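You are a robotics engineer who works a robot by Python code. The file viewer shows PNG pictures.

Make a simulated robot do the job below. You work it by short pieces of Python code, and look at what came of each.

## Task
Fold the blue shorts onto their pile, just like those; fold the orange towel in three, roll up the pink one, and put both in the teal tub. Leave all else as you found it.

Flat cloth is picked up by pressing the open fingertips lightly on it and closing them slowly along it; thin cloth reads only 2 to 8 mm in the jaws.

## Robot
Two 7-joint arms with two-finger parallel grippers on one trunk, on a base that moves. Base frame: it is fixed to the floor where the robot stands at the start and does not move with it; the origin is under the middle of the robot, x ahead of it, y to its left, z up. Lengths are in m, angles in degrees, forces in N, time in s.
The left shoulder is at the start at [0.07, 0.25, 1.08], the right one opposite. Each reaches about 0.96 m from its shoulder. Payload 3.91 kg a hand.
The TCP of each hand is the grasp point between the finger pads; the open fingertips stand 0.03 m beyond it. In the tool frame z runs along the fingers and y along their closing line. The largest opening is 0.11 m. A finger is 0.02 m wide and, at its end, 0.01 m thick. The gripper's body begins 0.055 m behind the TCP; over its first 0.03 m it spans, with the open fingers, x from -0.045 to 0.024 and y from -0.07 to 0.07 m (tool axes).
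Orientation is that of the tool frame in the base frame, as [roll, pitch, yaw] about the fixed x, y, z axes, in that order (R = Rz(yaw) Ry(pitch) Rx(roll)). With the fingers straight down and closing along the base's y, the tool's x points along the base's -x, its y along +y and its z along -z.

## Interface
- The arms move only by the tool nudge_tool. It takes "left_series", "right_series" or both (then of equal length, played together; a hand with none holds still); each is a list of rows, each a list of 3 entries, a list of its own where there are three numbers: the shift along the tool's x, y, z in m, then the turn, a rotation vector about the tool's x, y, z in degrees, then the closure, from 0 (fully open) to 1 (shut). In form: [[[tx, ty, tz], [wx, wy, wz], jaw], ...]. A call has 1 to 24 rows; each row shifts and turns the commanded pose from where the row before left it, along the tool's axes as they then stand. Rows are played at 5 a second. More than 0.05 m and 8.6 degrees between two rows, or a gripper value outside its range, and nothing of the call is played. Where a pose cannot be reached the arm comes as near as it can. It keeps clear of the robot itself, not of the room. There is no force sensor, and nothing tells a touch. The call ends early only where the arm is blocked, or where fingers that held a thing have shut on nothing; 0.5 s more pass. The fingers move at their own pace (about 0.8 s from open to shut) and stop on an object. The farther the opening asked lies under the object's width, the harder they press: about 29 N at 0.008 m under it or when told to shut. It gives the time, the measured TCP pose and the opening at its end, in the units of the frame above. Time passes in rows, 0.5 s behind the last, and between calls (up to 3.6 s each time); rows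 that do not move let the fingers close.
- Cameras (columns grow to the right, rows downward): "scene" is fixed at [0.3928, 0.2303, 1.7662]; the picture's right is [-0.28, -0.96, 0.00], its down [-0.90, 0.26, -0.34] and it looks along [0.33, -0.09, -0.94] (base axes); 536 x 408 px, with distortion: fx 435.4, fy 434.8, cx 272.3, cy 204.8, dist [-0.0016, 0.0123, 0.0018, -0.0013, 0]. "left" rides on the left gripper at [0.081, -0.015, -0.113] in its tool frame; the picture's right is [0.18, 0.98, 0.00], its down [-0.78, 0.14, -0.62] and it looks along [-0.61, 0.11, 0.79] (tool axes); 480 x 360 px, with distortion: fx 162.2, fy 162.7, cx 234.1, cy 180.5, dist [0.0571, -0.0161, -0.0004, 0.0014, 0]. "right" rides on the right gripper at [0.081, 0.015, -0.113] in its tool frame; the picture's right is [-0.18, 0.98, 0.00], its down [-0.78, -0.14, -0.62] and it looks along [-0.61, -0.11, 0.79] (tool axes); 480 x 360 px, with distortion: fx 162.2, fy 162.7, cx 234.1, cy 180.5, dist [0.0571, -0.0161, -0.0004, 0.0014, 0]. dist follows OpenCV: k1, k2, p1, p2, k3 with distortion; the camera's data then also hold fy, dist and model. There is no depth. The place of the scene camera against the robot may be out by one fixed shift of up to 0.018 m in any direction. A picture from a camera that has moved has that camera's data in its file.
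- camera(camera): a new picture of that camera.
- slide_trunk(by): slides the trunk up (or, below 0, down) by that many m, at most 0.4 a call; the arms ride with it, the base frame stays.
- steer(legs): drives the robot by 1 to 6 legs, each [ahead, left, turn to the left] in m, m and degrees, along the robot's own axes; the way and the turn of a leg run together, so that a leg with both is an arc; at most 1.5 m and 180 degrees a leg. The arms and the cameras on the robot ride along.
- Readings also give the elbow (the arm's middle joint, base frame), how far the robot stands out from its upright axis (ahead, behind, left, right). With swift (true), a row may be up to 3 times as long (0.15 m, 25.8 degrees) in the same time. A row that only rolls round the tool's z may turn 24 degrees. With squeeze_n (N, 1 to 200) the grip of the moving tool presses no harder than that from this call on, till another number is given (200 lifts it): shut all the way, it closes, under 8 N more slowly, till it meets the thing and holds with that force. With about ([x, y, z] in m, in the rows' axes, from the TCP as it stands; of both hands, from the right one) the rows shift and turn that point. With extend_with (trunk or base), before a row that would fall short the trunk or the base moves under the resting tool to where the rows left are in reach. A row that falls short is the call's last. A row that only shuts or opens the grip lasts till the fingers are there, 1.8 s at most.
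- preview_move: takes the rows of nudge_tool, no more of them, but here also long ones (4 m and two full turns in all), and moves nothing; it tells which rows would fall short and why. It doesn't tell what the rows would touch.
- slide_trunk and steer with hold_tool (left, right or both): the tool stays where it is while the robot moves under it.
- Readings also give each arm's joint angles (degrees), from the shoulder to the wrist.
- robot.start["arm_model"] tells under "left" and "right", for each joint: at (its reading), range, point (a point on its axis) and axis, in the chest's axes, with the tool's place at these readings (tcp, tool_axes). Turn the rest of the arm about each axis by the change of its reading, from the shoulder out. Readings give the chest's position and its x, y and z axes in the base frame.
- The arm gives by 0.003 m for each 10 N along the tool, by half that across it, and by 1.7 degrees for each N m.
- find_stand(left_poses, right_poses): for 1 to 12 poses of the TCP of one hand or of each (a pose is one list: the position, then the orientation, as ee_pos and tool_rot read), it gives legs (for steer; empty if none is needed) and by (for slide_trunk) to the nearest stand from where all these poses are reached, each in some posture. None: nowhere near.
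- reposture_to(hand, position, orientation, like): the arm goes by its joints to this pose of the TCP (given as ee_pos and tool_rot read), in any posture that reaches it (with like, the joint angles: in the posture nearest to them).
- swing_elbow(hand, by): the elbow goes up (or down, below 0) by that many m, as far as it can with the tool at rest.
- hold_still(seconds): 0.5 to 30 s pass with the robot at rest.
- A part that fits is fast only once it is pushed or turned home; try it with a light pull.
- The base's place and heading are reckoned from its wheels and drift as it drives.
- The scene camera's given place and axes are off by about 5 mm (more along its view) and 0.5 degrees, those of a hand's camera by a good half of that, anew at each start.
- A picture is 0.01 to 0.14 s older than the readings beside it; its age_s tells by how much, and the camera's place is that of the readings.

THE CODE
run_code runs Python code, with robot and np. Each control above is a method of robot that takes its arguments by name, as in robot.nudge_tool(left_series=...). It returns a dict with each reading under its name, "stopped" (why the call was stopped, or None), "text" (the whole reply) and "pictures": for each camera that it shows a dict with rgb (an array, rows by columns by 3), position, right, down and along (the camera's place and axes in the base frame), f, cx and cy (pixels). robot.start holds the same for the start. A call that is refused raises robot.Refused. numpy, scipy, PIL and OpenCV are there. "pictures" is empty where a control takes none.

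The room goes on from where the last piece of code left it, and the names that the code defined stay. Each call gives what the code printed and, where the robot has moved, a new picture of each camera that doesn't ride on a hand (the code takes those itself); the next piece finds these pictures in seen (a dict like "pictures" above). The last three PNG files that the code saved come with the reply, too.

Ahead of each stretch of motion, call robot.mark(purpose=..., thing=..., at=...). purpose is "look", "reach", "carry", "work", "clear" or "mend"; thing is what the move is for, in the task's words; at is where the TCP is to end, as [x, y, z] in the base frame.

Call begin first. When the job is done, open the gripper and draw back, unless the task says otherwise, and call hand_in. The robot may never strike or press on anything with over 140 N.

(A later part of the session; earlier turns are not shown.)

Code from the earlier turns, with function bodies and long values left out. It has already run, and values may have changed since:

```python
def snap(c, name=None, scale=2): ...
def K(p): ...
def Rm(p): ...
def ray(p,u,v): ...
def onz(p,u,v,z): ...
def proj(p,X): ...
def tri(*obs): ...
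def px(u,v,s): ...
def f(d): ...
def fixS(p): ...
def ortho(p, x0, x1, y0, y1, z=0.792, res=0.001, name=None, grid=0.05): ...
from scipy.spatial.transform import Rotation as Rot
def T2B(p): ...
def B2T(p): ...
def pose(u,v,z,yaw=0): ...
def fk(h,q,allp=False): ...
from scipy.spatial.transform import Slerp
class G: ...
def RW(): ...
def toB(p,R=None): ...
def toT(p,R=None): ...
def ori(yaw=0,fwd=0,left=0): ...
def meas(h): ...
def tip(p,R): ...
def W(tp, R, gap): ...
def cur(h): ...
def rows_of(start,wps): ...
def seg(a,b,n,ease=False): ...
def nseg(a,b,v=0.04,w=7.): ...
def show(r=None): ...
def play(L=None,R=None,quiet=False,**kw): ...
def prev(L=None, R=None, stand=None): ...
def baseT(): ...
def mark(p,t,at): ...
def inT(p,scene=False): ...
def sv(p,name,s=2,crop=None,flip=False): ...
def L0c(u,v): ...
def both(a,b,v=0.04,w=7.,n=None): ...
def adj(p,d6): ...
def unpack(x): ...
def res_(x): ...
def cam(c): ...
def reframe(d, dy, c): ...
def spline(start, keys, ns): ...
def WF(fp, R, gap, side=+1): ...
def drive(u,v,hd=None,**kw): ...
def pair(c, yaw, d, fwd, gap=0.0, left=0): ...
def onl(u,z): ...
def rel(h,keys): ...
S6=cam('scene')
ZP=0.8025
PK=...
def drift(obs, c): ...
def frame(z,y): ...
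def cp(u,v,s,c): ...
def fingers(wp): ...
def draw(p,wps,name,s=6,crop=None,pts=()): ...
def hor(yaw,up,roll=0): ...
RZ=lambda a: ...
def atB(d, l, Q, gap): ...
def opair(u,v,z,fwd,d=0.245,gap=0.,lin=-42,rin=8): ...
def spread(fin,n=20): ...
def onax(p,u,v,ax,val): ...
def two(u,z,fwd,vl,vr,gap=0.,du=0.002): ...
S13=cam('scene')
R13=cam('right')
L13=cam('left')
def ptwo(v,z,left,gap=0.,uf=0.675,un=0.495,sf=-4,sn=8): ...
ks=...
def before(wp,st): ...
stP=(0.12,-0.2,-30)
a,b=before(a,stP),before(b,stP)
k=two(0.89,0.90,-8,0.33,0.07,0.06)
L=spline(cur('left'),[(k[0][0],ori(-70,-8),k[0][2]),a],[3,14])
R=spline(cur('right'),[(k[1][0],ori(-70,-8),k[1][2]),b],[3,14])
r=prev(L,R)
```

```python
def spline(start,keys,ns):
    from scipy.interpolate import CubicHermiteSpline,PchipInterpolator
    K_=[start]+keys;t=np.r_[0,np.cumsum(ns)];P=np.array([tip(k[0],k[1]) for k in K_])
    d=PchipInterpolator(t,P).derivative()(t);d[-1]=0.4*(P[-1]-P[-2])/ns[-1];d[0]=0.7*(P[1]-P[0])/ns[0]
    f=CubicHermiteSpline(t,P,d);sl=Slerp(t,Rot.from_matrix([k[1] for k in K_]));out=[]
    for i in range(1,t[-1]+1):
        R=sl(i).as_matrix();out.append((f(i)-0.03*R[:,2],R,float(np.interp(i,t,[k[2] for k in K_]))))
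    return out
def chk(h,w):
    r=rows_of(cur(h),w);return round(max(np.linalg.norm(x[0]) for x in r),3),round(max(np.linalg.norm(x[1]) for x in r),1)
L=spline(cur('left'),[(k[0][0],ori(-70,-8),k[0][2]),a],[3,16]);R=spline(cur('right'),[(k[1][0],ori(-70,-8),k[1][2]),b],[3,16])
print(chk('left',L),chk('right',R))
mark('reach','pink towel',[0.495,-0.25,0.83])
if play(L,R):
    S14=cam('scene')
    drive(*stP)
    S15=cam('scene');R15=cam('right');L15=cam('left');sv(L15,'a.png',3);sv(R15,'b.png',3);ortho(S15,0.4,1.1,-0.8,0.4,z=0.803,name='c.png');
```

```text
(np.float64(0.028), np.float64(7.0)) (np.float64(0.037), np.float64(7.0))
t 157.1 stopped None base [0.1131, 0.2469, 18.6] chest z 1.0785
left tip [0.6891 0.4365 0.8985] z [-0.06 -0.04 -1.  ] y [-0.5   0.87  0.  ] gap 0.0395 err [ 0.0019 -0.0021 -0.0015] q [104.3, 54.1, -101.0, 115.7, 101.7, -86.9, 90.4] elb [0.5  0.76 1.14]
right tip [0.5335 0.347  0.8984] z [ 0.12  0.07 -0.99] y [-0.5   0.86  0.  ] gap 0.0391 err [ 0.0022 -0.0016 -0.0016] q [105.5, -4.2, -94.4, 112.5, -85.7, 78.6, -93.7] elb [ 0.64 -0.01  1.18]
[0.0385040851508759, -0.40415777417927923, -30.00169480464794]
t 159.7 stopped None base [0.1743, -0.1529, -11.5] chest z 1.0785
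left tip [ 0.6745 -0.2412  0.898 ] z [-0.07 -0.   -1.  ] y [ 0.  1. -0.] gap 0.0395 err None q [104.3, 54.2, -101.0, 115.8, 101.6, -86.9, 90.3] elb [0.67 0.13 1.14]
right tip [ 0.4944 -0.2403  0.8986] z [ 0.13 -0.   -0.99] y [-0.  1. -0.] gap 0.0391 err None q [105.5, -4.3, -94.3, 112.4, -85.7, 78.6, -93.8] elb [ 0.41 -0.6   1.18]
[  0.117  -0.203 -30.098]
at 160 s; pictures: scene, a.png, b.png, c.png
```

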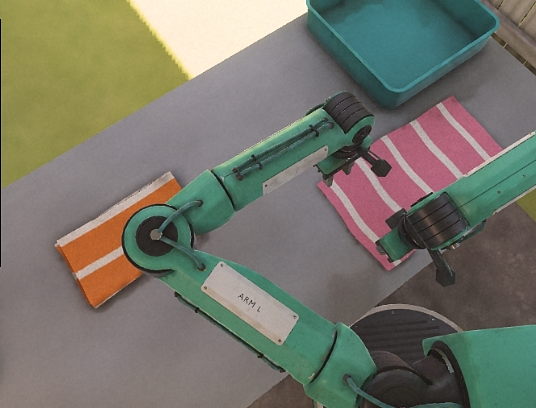

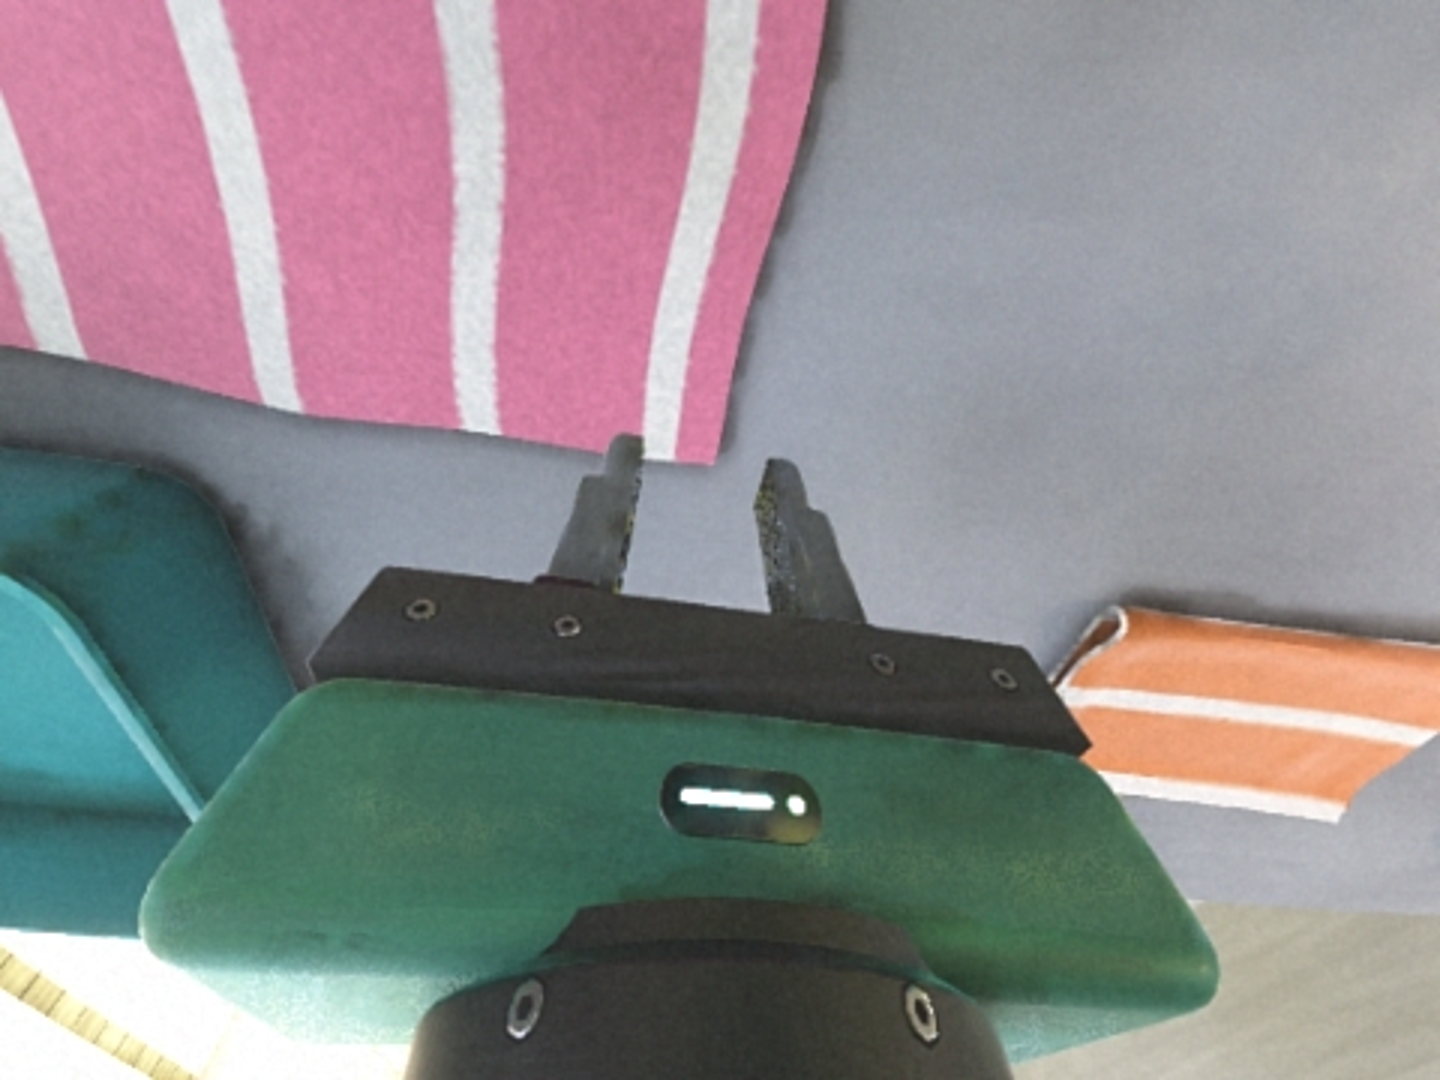

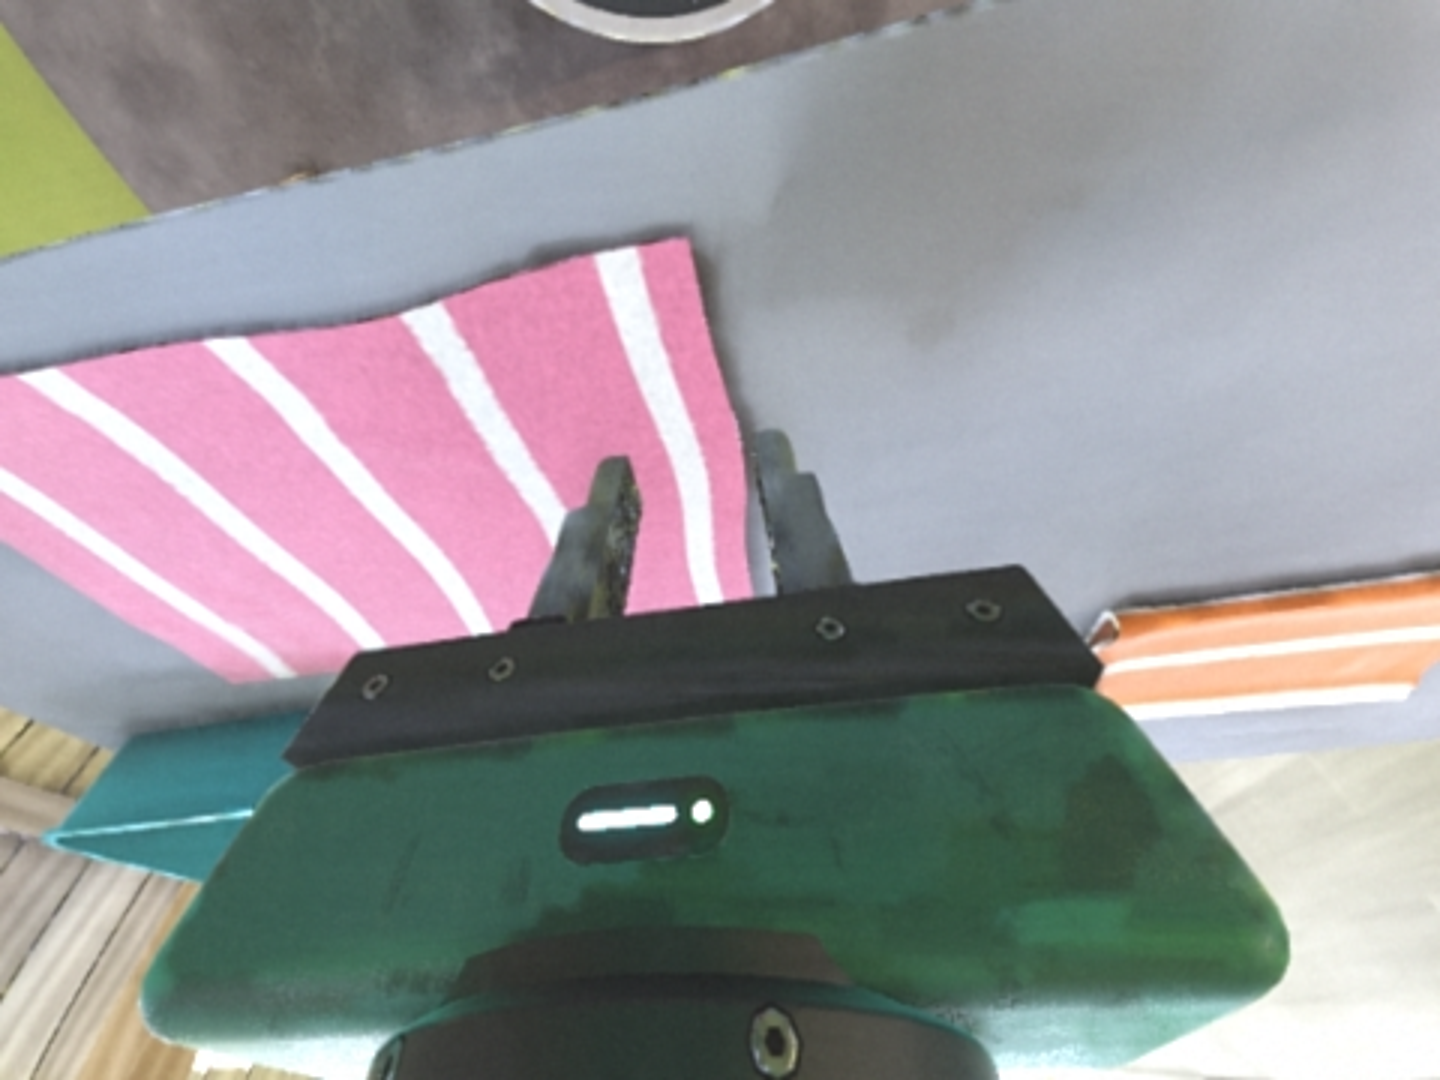

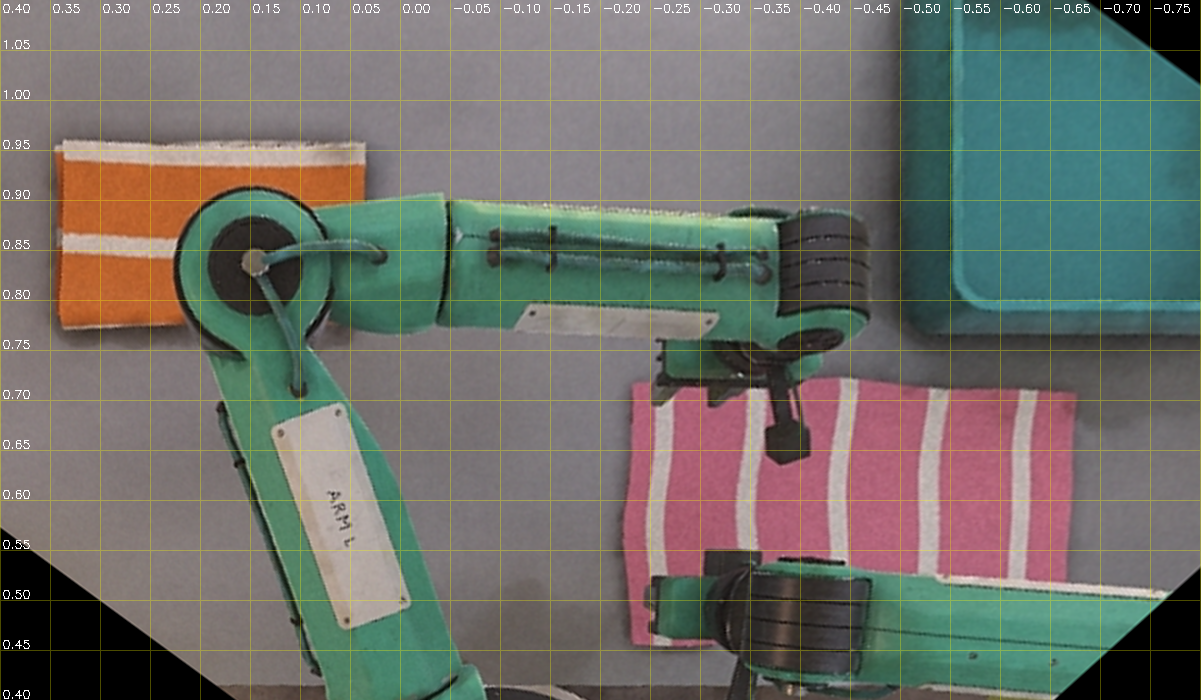

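```python
x=drift([(L15,px(714,465,3),PK['p1']),(R15,px(689,237,3),PK['p2']),(R15,px(230,683,3),PK['p4'])],(0.58,-0.24))
reframe(x[:2],x[2],(0.58,-0.24));print(baseT());show()
S15=cam('scene');R15=cam('right');L15=cam('left')
print(onz(L15,*px(714,465,3),ZP),onz(R15,*px(689,237,3),ZP),PK['p1'],PK['p2'])
print('edge',[onz(L15,*px(*a,3),ZP).round(4) for a in ((726,390),(745,300),(780,205),(810,100))],[onz(R15,*px(*a,3),ZP).round(4) for a in ((703,300),(720,370),(742,440),(750,580))])
print('rim corner',tri((S6,*px(1185,277,3)),(L15,*px(25,578,3))),tri((S6,*px(1499,75,3)),(R15,*px(42,840,3))))
for z in (0.88,0.89,0.90): print(z,[onz(S6,*px(*a,3),z).round(3) for a in ((1250,252),(1450,120),(1120,215),(940,45),(1470,28),(921,5))])
print('foot',[onz(S6,*px(*a,3),0.80).round(3) for a in ((1215,310),(1435,160),(1135,312),(925,92))])
for z in (0.88,0.89,0.90): print(z,[onz(L15,*px(*a,3),z).round(3) for a in ((75,625),(200,810))],[onz(R15,*px(*a,3),z).round(3) for a in ((100,826),(250,808))])
```

```text
[-0.0041  0.0028  0.0062] [-1.8 -1.   0.7 -0.   1.6 -1.2 -0.1  0.1  0.3]
[  0.12143064  -0.20257059 -30.45295534]
t 159.7 stopped None base [0.1743, -0.1529, -11.5] chest z 1.0785
left tip [ 0.6786 -0.2445  0.898 ] z [-0.07 -0.   -1.  ] y [ 0.01  1.   -0.  ] gap 0.0395 err None q [104.3, 54.2, -101.0, 115.8, 101.6, -86.9, 90.3] elb [0.68 0.13 1.14]
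right tip [ 0.4985 -0.2426  0.8986] z [ 0.13 -0.   -0.99] y [ 0.  1. -0.] gap 0.0391 err None q [105.5, -4.3, -94.3, 112.4, -85.7, 78.6, -93.8] elb [ 0.41 -0.6   1.18]
[ 0.71728991 -0.23195081  0.8025    ] [ 0.45530543 -0.23586393  0.8025    ] [ 0.71608251 -0.23510418  0.8025    ] [ 0.45539286 -0.23507569  0.8025    ]
edge [array([ 0.6769, -0.2334,  0.8025]), array([ 0.6369, -0.2329,  0.8025]), array([ 0.6016, -0.2265,  0.8025]), array([ 0.5701, -0.2238,  0.8025])] [array([ 0.4794, -0.2345,  0.8025]), array([ 0.5122, -0.232 ,  0.8025]), array([ 0.554 , -0.2263,  0.8025]), array([ 0.6734, -0.2352,  0.8025])]
rim corner (array([ 0.77613339, -0.50677189,  0.88043432]), [0.0028, 0.0028]) (array([ 0.76513094, -0.8471563 ,  0.89318785]), [0.0014, 0.0014])
0.88 [array([ 0.761, -0.568,  0.88 ]), array([ 0.76 , -0.794,  0.88 ]), array([ 0.851, -0.506,  0.88 ]), array([ 1.078, -0.496,  0.88 ]), array([ 0.82, -0.88,  0.88]), array([ 1.124, -0.51 ,  0.88 ])]
0.89 [array([ 0.758, -0.56 ,  0.89 ]), array([ 0.756, -0.784,  0.89 ]), array([ 0.846, -0.499,  0.89 ]), array([ 1.071, -0.49 ,  0.89 ]), array([ 0.816, -0.869,  0.89 ]), array([ 1.116, -0.504,  0.89 ])]
0.9 [array([ 0.754, -0.553,  0.9  ]), array([ 0.753, -0.774,  0.9  ]), array([ 0.842, -0.493,  0.9  ]), array([ 1.064, -0.483,  0.9  ]), array([ 0.812, -0.858,  0.9  ]), array([ 1.108, -0.497,  0.9  ])]
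foot [array([ 0.763, -0.561,  0.8  ]), array([ 0.764, -0.83 ,  0.8  ]), array([ 0.802, -0.504,  0.8  ]), array([ 1.099, -0.503,  0.8  ])]
0.88 [array([ 0.803, -0.498,  0.88 ]), array([ 0.952, -0.5  ,  0.88 ])] [array([ 0.782, -0.82 ,  0.88 ]), array([ 0.78 , -0.675,  0.88 ])]
0.89 [array([ 0.791, -0.484,  0.89 ]), array([ 0.931, -0.486,  0.89 ])] [array([ 0.756, -0.78 ,  0.89 ]), array([ 0.754, -0.645,  0.89 ])]
0.9 [array([ 0.779, -0.469,  0.9  ]), array([ 0.911, -0.471,  0.9  ])] [array([ 0.731, -0.74 ,  0.9  ]), array([ 0.729, -0.615,  0.9  ])]
at 160 s; pictures: none, as the robot has not moved
```

```python
def ptwo(v,z,left,gap=0.,uf=0.675,un=0.497,sf=-2,sn=6,dv=0.): return W([uf,v+dv,z],ori(0,sf,left),gap),W([un,v,z-0.001],ori(0,sn,left),gap)
def pspl(ks,ns): return spline(cur('left'),[k[0] for k in ks],ns),spline(cur('right'),[k[1] for k in ks],ns)
mark('reach','pink towel',[0.497,-0.251,0.83])
L,R=pspl([ptwo(-0.250,0.815,-5,0.04),ptwo(-0.250,0.7985,-5,0.04),ptwo(-0.250,0.7985,-5,0.04),ptwo(-0.263,0.7985,-3,0),ptwo(-0.263,0.7985,-3,0)],[3,2,1,6,1])
r=prev(L,R)
if 'every row' in r['text']:
    play(L,R)
    R16=cam('right');L16=cam('left');sv(L16,'a.png',4,(120,0,360,220));sv(R16,'b.png',4,(120,0,360,220))
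```

```text
every row is in reach
t 162.3 stopped None base [0.1742, -0.1528, -11.5] chest z 1.0783
left tip [ 0.674  -0.2629  0.8017] z [-0.03 -0.05 -1.  ] y [-0.    1.   -0.05] gap 0.0034 err [-0.001  -0.      0.0032] q [95.1, 52.4, -105.1, 116.3, 89.6, -75.8, 93.9] elb [0.69 0.11 1.1 ]
right tip [ 0.4968 -0.2621  0.8012] z [ 0.11 -0.06 -0.99] y [-0.    1.   -0.06] gap 0.0076 err [-0.0003  0.001   0.0037] q [98.9, -5.8, -105.1, 111.6, -94.2, 74.7, -93.0] elb [ 0.42 -0.6   1.14]
at 162 s; pictures: scene, a.png, b.png
```

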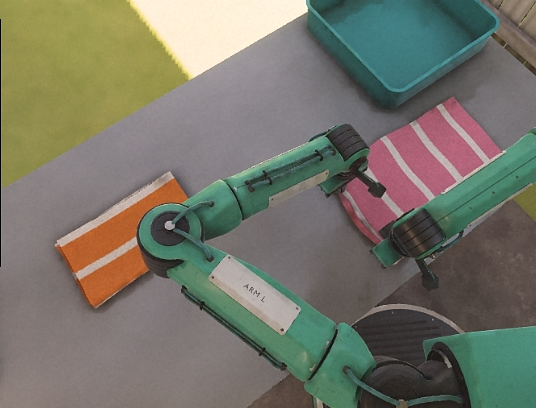

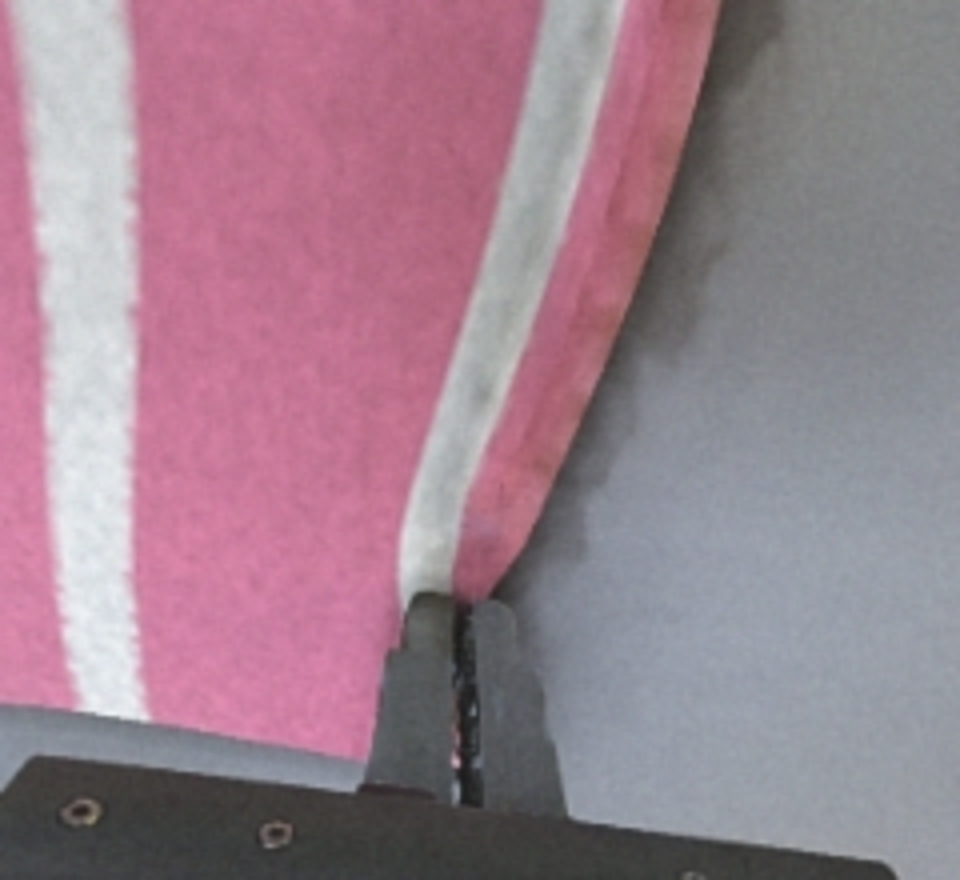

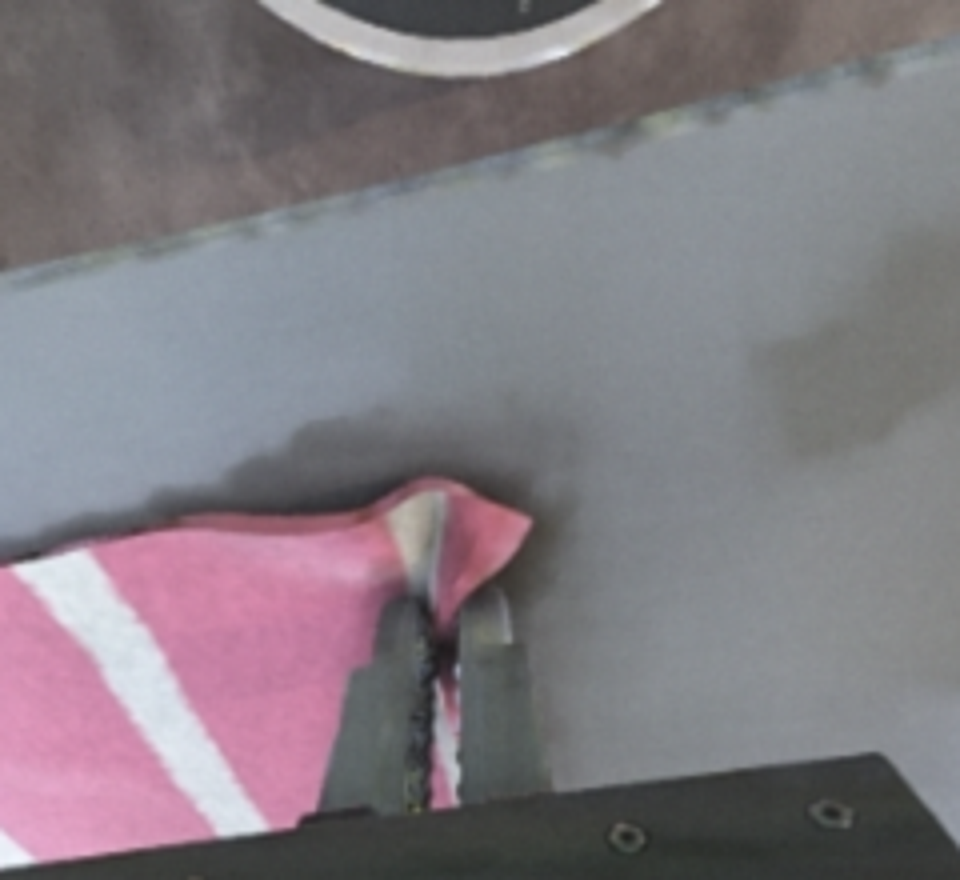

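```python
mark('work','pink towel',[0.497,-0.35,0.85])
L,R=pspl([ptwo(-0.270,0.828,5),ptwo(-0.302,0.842,20,dv=-0.003),ptwo(-0.336,0.824,35,dv=-0.008)],[3,3,3])
play(L,R)
R16=cam('right');L16=cam('left');sv(L16,'a.png',4,(120,0,360,220));sv(R16,'b.png',4,(120,0,360,220))
```

```text
t 164.7 stopped None base [0.1742, -0.1528, -11.5] chest z 1.0782
left tip [ 0.6734 -0.3448  0.8245] z [-0.03  0.57 -0.82] y [-0.    0.82  0.57] gap 0.003 err [-0.0016 -0.0008  0.0004] q [99.7, 18.2, -114.7, 87.2, 105.9, -103.8, 96.1] elb [ 0.69 -0.12  1.14]
right tip [ 0.4966 -0.3377  0.8233] z [ 0.11  0.57 -0.81] y [-0.    0.82  0.57] gap 0.0042 err [-0.0005 -0.0017  0.0003] q [84.4, 27.4, -96.3, 119.7, -86.6, 51.1, -120.6] elb [ 0.28 -0.78  1.04]
at 165 s; pictures: scene, a.png, b.png
```

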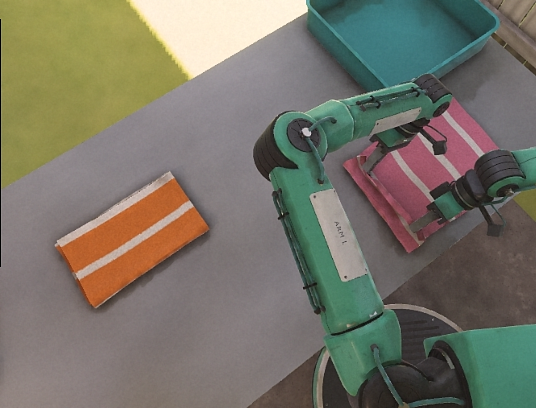

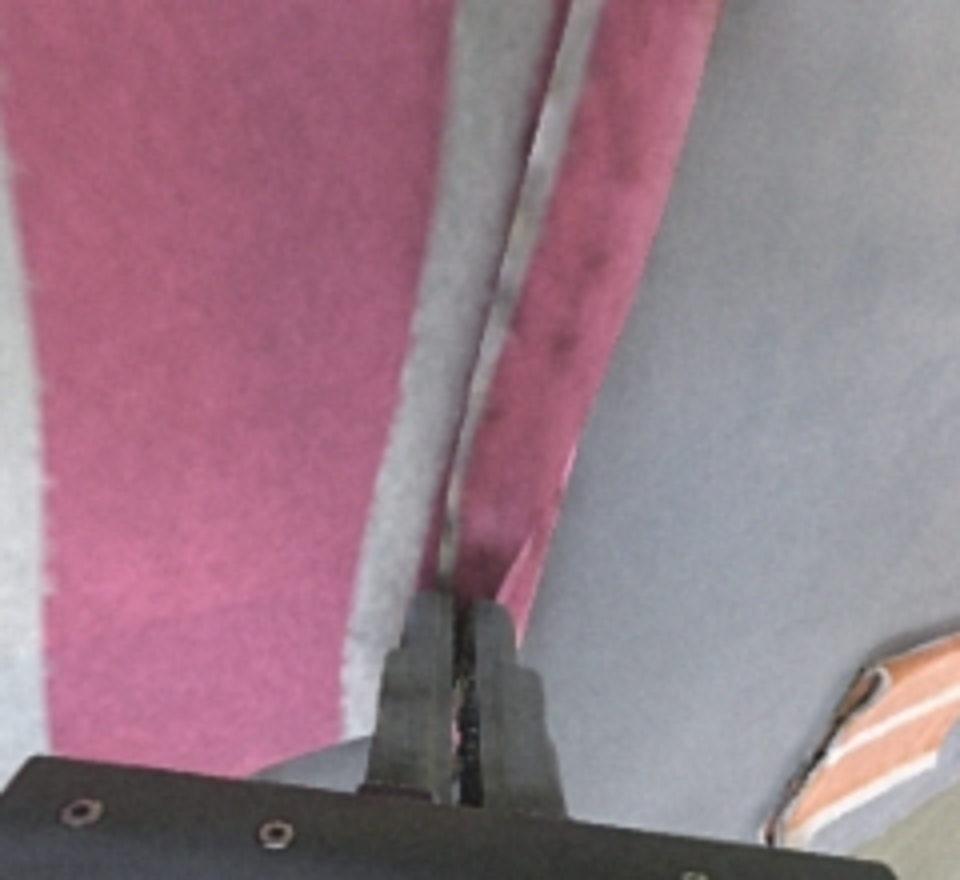

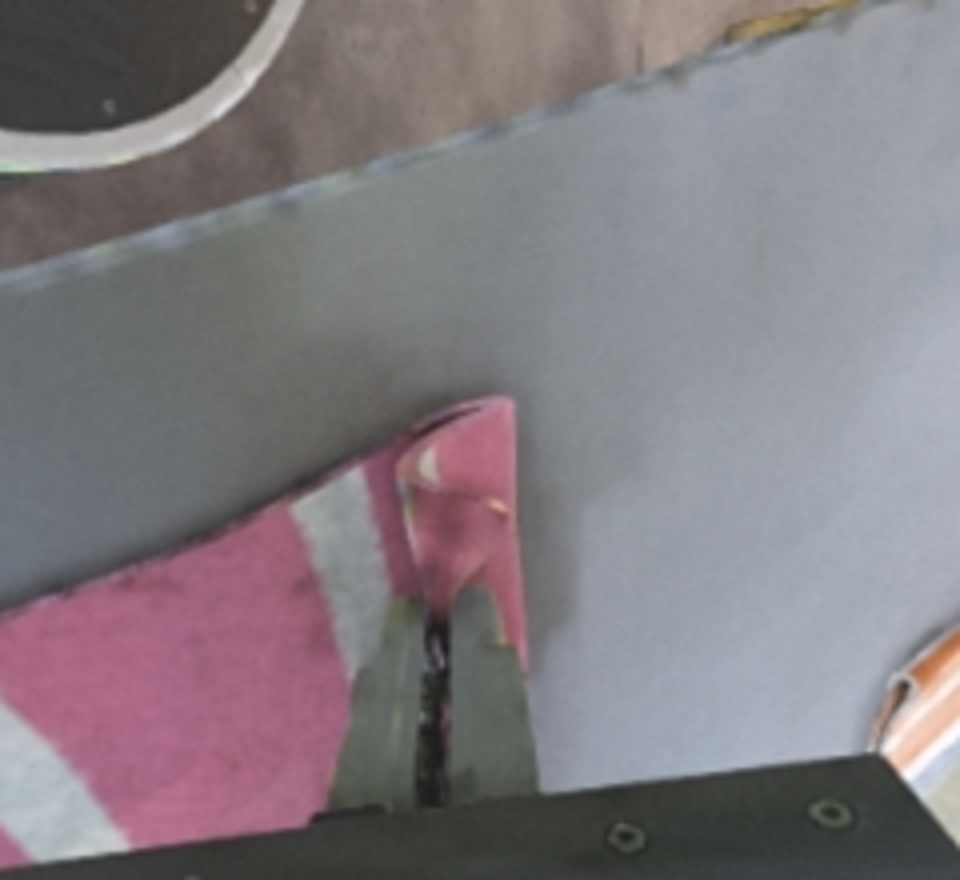

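```python
S16=cam('scene');ortho(S16,0.4,0.8,-0.7,-0.15,z=0.812,res=0.0005,name='a.png')
c=(120,0)
print(onz(R16,*cp(512,400,4,c),0.812).round(3),onz(R16,*cp(330,485,4,c),0.803).round(3),onz(L16,*cp(700,50,4,c),0.812).round(3),onz(L16,*cp(545,560,4,c),0.812).round(3))
```

```text
[ 0.456 -0.301  0.812] [ 0.46  -0.348  0.803] [ 0.562 -0.306  0.812] [ 0.663 -0.31   0.812]
at 165 s; pictures: a.png
```

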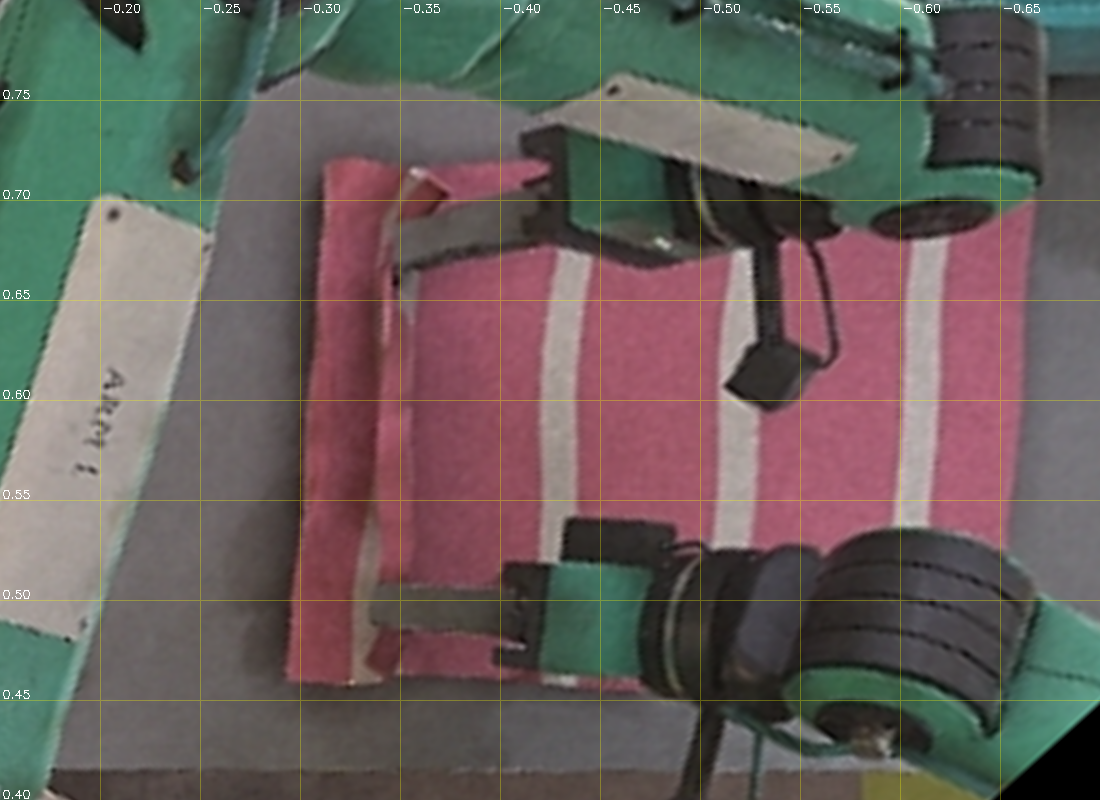

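```python
mark('work','pink towel',[0.497,-0.36,0.865])
L,R=pspl([ptwo(-0.348,0.822,35,dv=0.004),ptwo(-0.352,0.832,24,0.04,dv=0.0),ptwo(-0.358,0.835,4,0.105)],[2,2,4])
play(L,R)
R16=cam('right');L16=cam('left');sv(L16,'a.png',4,(120,0,360,220));sv(R16,'b.png',4,(120,0,360,220))
S16=cam('scene');ortho(S16,0.4,0.8,-0.7,-0.15,z=0.812,res=0.0005,name='c.png');
```

```text
t 166.8 stopped None base [0.1743, -0.1528, -11.5] chest z 1.0779
left tip [ 0.674  -0.3593  0.8352] z [-0.03  0.07 -1.  ] y [0.   1.   0.07] gap 0.1049 err [-0.0011 -0.0013  0.0002] q [100.6, 34.2, -106.9, 103.0, 98.5, -81.2, 96.9] elb [ 0.7  -0.01  1.14]
right tip [ 0.4965 -0.3587  0.8343] z [ 0.11  0.07 -0.99] y [0.   1.   0.07] gap 0.1049 err [-0.0006 -0.0007  0.0002] q [98.9, 13.8, -101.9, 119.5, -92.5, 71.6, -104.3] elb [ 0.35 -0.71  1.14]
at 167 s; pictures: scene, a.png, b.png, c.png
```

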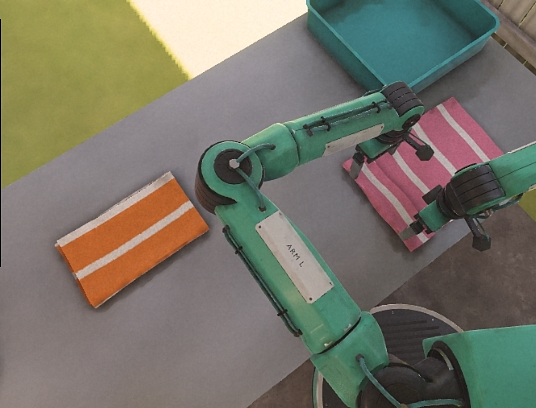

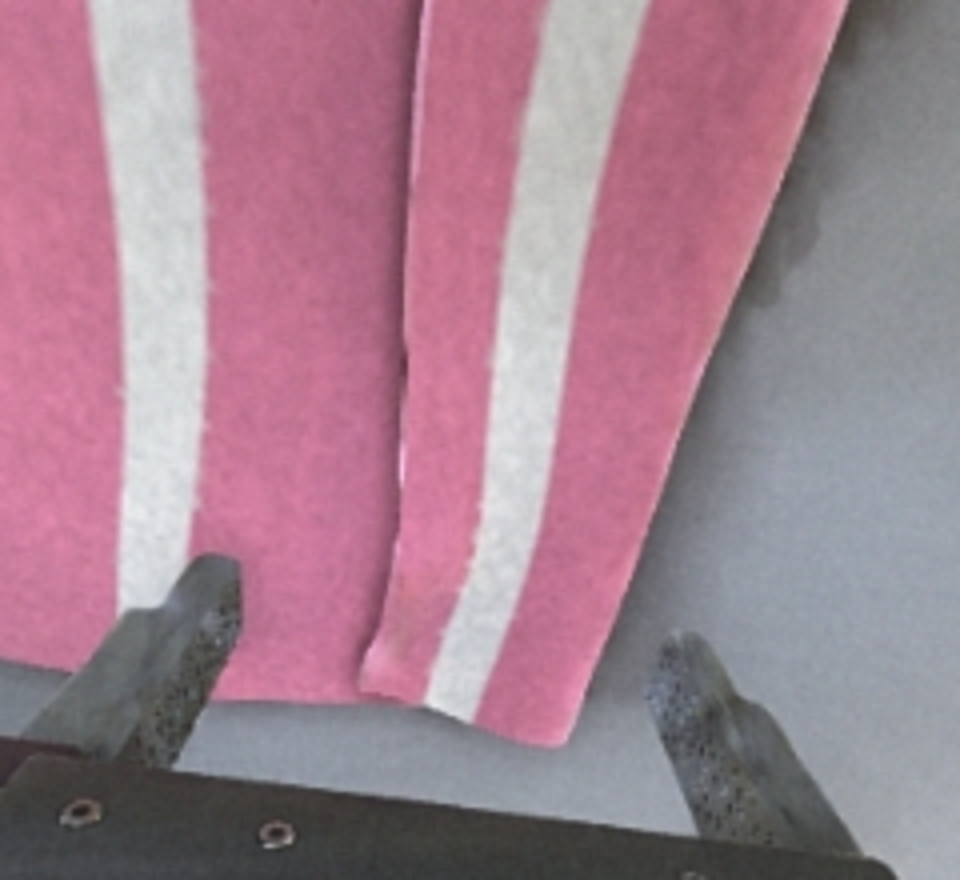

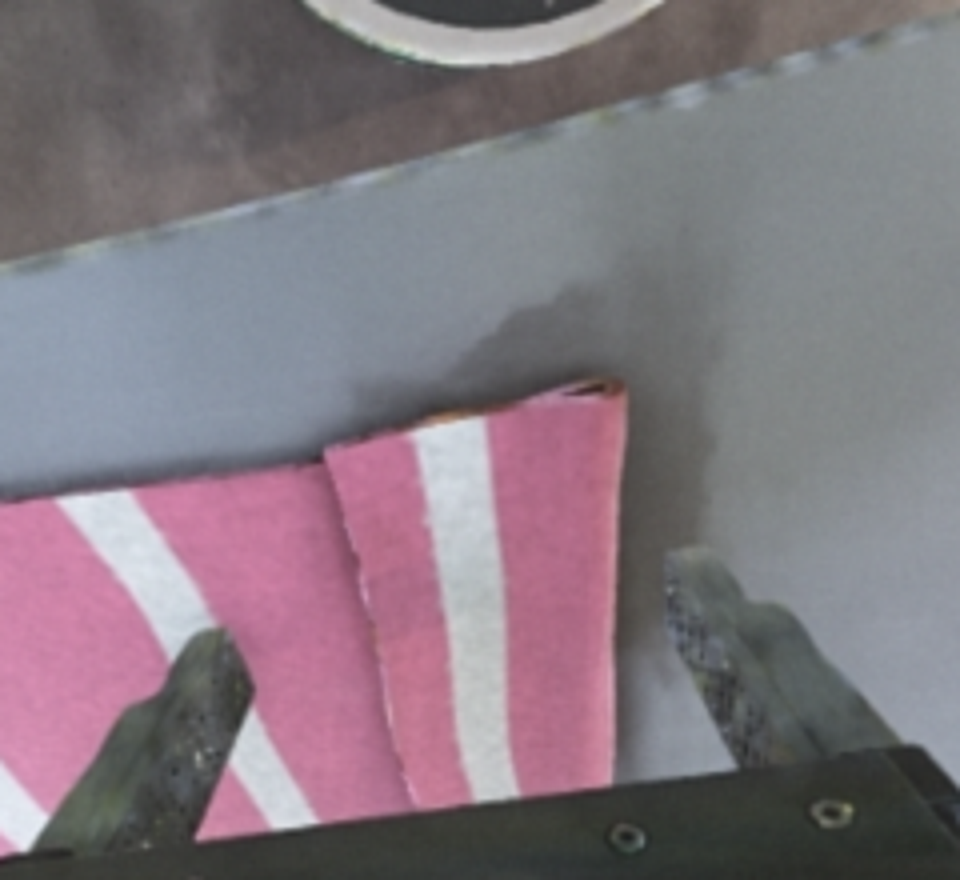

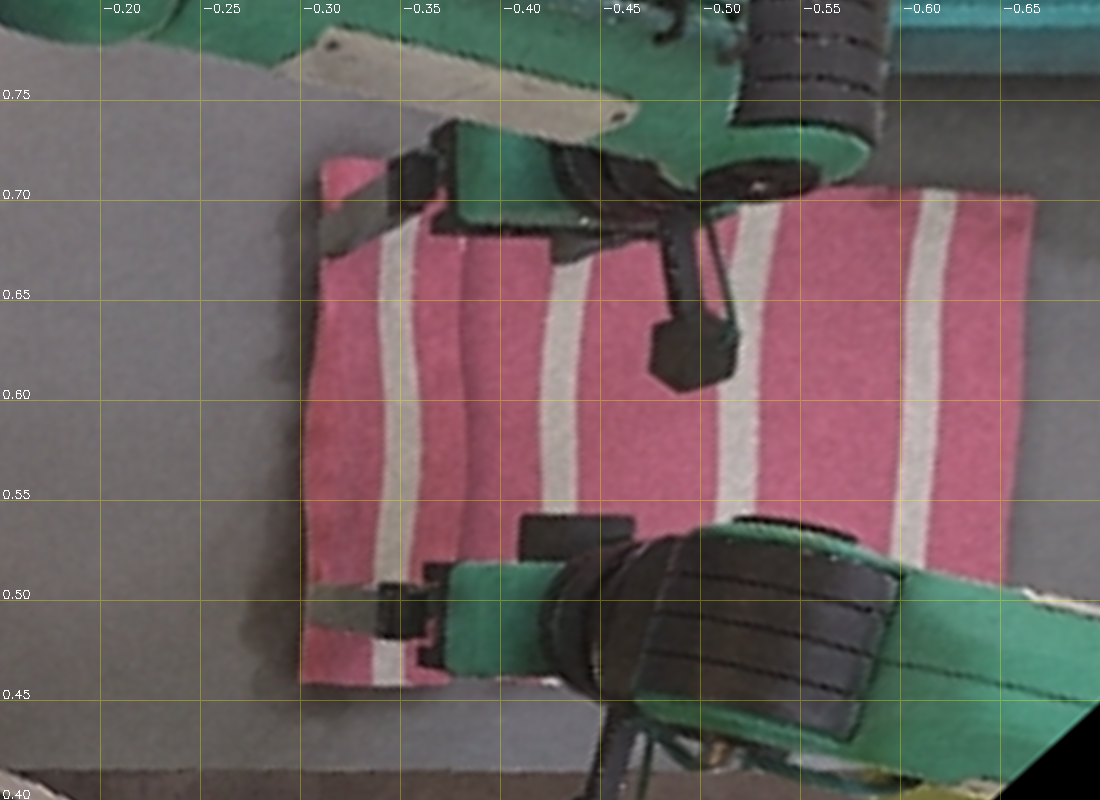

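```python
print(onz(R16,*cp(622,500,4,c),0.812).round(3),onz(R16,*cp(365,600,4,c),0.807).round(3),onz(L16,*cp(640,550,4,c),0.812).round(3),onz(L16,*cp(398,560,4,c),0.807).round(3))
def prear(v,z,left,gap,dv=0.,side=1):   # by the rear finger's (side +1) or front finger's (-1) inner tip edge
    return WF([0.675,v+dv,z],ori(0,-2,left),gap,side),WF([0.497,v,z-0.0005],ori(0,6,left),gap,side)
mark('work','pink towel',[0.497,-0.31,0.835])
a=prear(-0.303,0.8048,0,0.092,-0.006);b=prear(-0.306,0.8048,0,0.0,-0.004)
L,R=both(*a,n=3)
L+=[a[0]]+seg(a[0],b[0],9)+[b[0]];R+=[a[1]]+seg(a[1],b[1],9)+[b[1]]
play(L,R)
R16=cam('right');L16=cam('left');sv(L16,'a.png',4,(120,0,360,220));sv(R16,'b.png',4,(120,0,360,220))
S16=cam('scene');ortho(S16,0.4,0.8,-0.7,-0.15,z=0.812,res=0.0005,name='c.png');
```

```text
[ 0.484 -0.309  0.812] [ 0.499 -0.382  0.807] [ 0.655 -0.312  0.812] [ 0.669 -0.376  0.807]
t 169.8 stopped None base [0.1743, -0.1528, -11.5] chest z 1.0789
left tip [ 0.6735 -0.3106  0.805 ] z [-0.03  0.   -1.  ] y [-0.  1.  0.] gap 0.0084 err [-0.0015 -0.0007  0.0002] q [98.7, 42.9, -109.0, 110.5, 93.3, -75.6, 96.5] elb [0.7  0.05 1.12]
right tip [ 0.4969 -0.3065  0.8048] z [ 0.11 -0.   -0.99] y [ 0.  1. -0.] gap 0.0076 err [-0.0002 -0.0004  0.0005] q [97.6, 2.8, -104.5, 115.8, -95.8, 73.2, -96.6] elb [ 0.4  -0.65  1.13]
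at 170 s; pictures: scene, a.png, b.png, c.png
```

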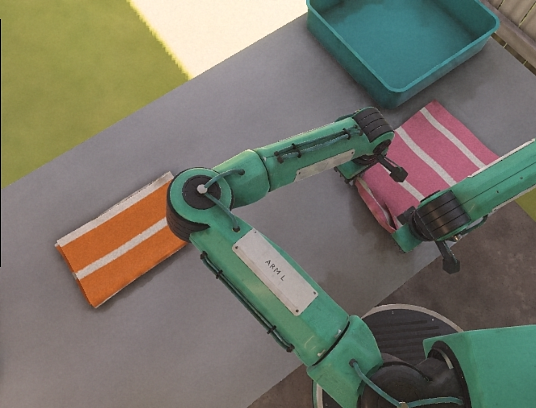

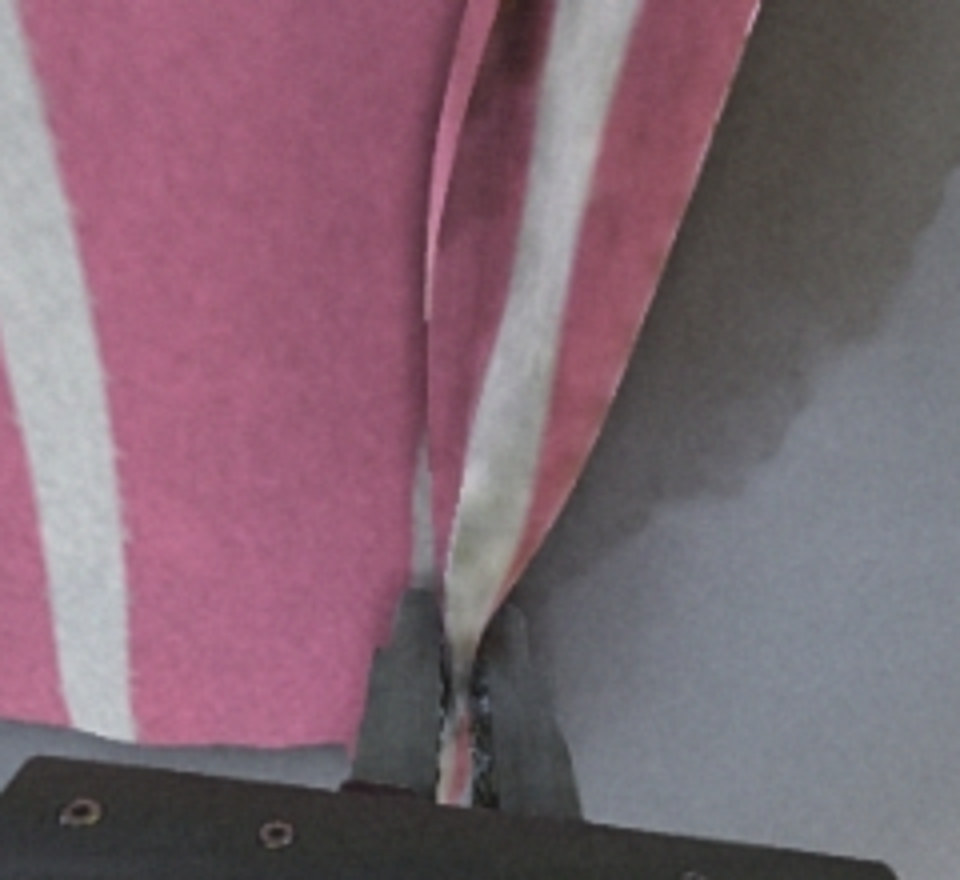

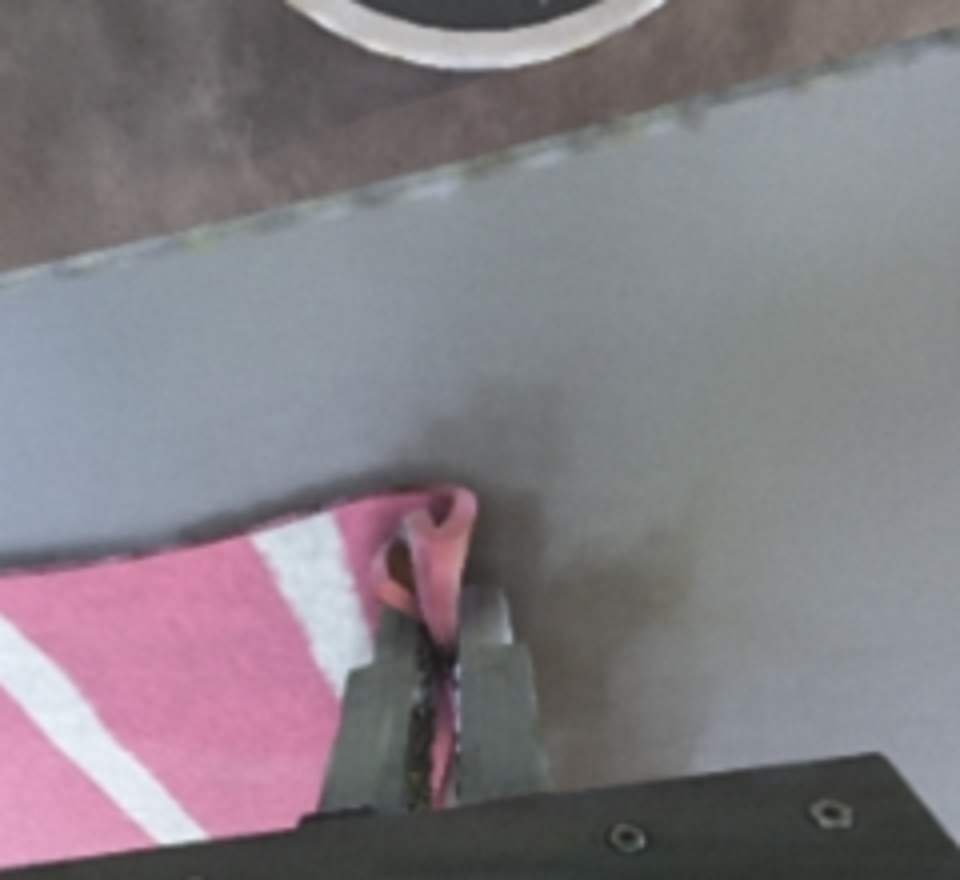

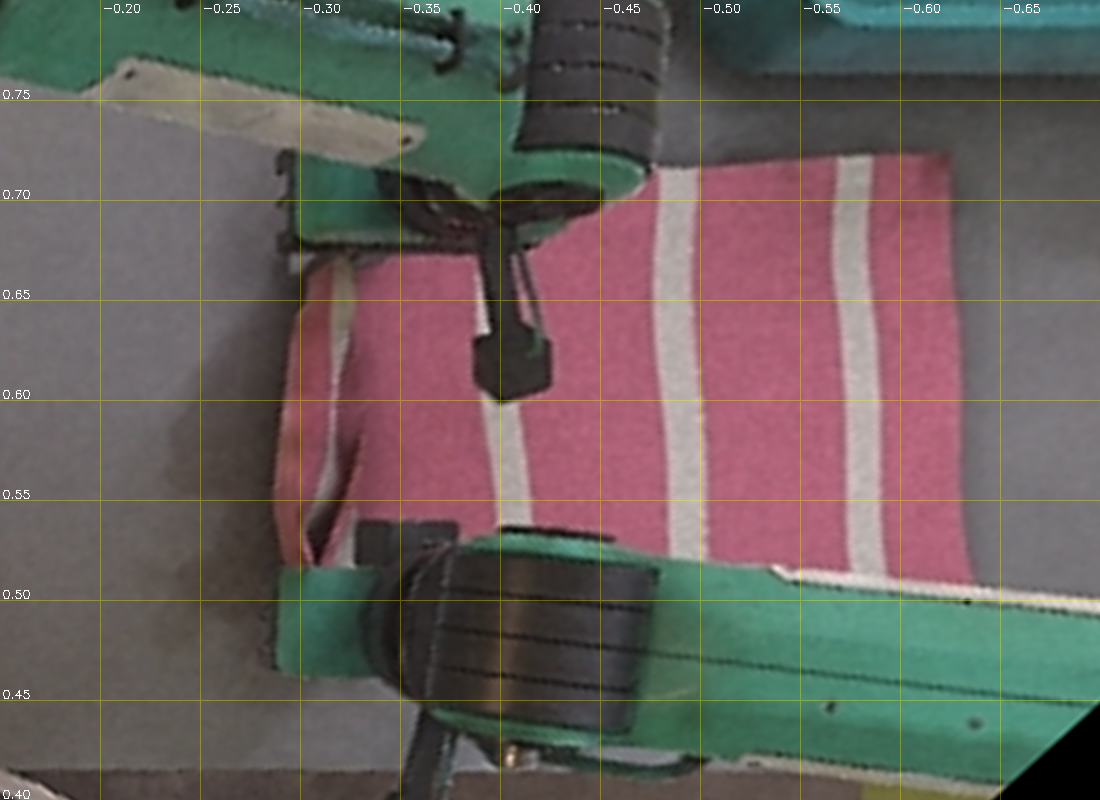

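```python
sv(R16,'a.png',14,(190,105,265,185));sv(L16,'b.png',6,(190,0,330,190));sv(S16,'c.png',12,(335,160,425,260))
```

```text
at 170 s; pictures: a.png, b.png, c.png
```

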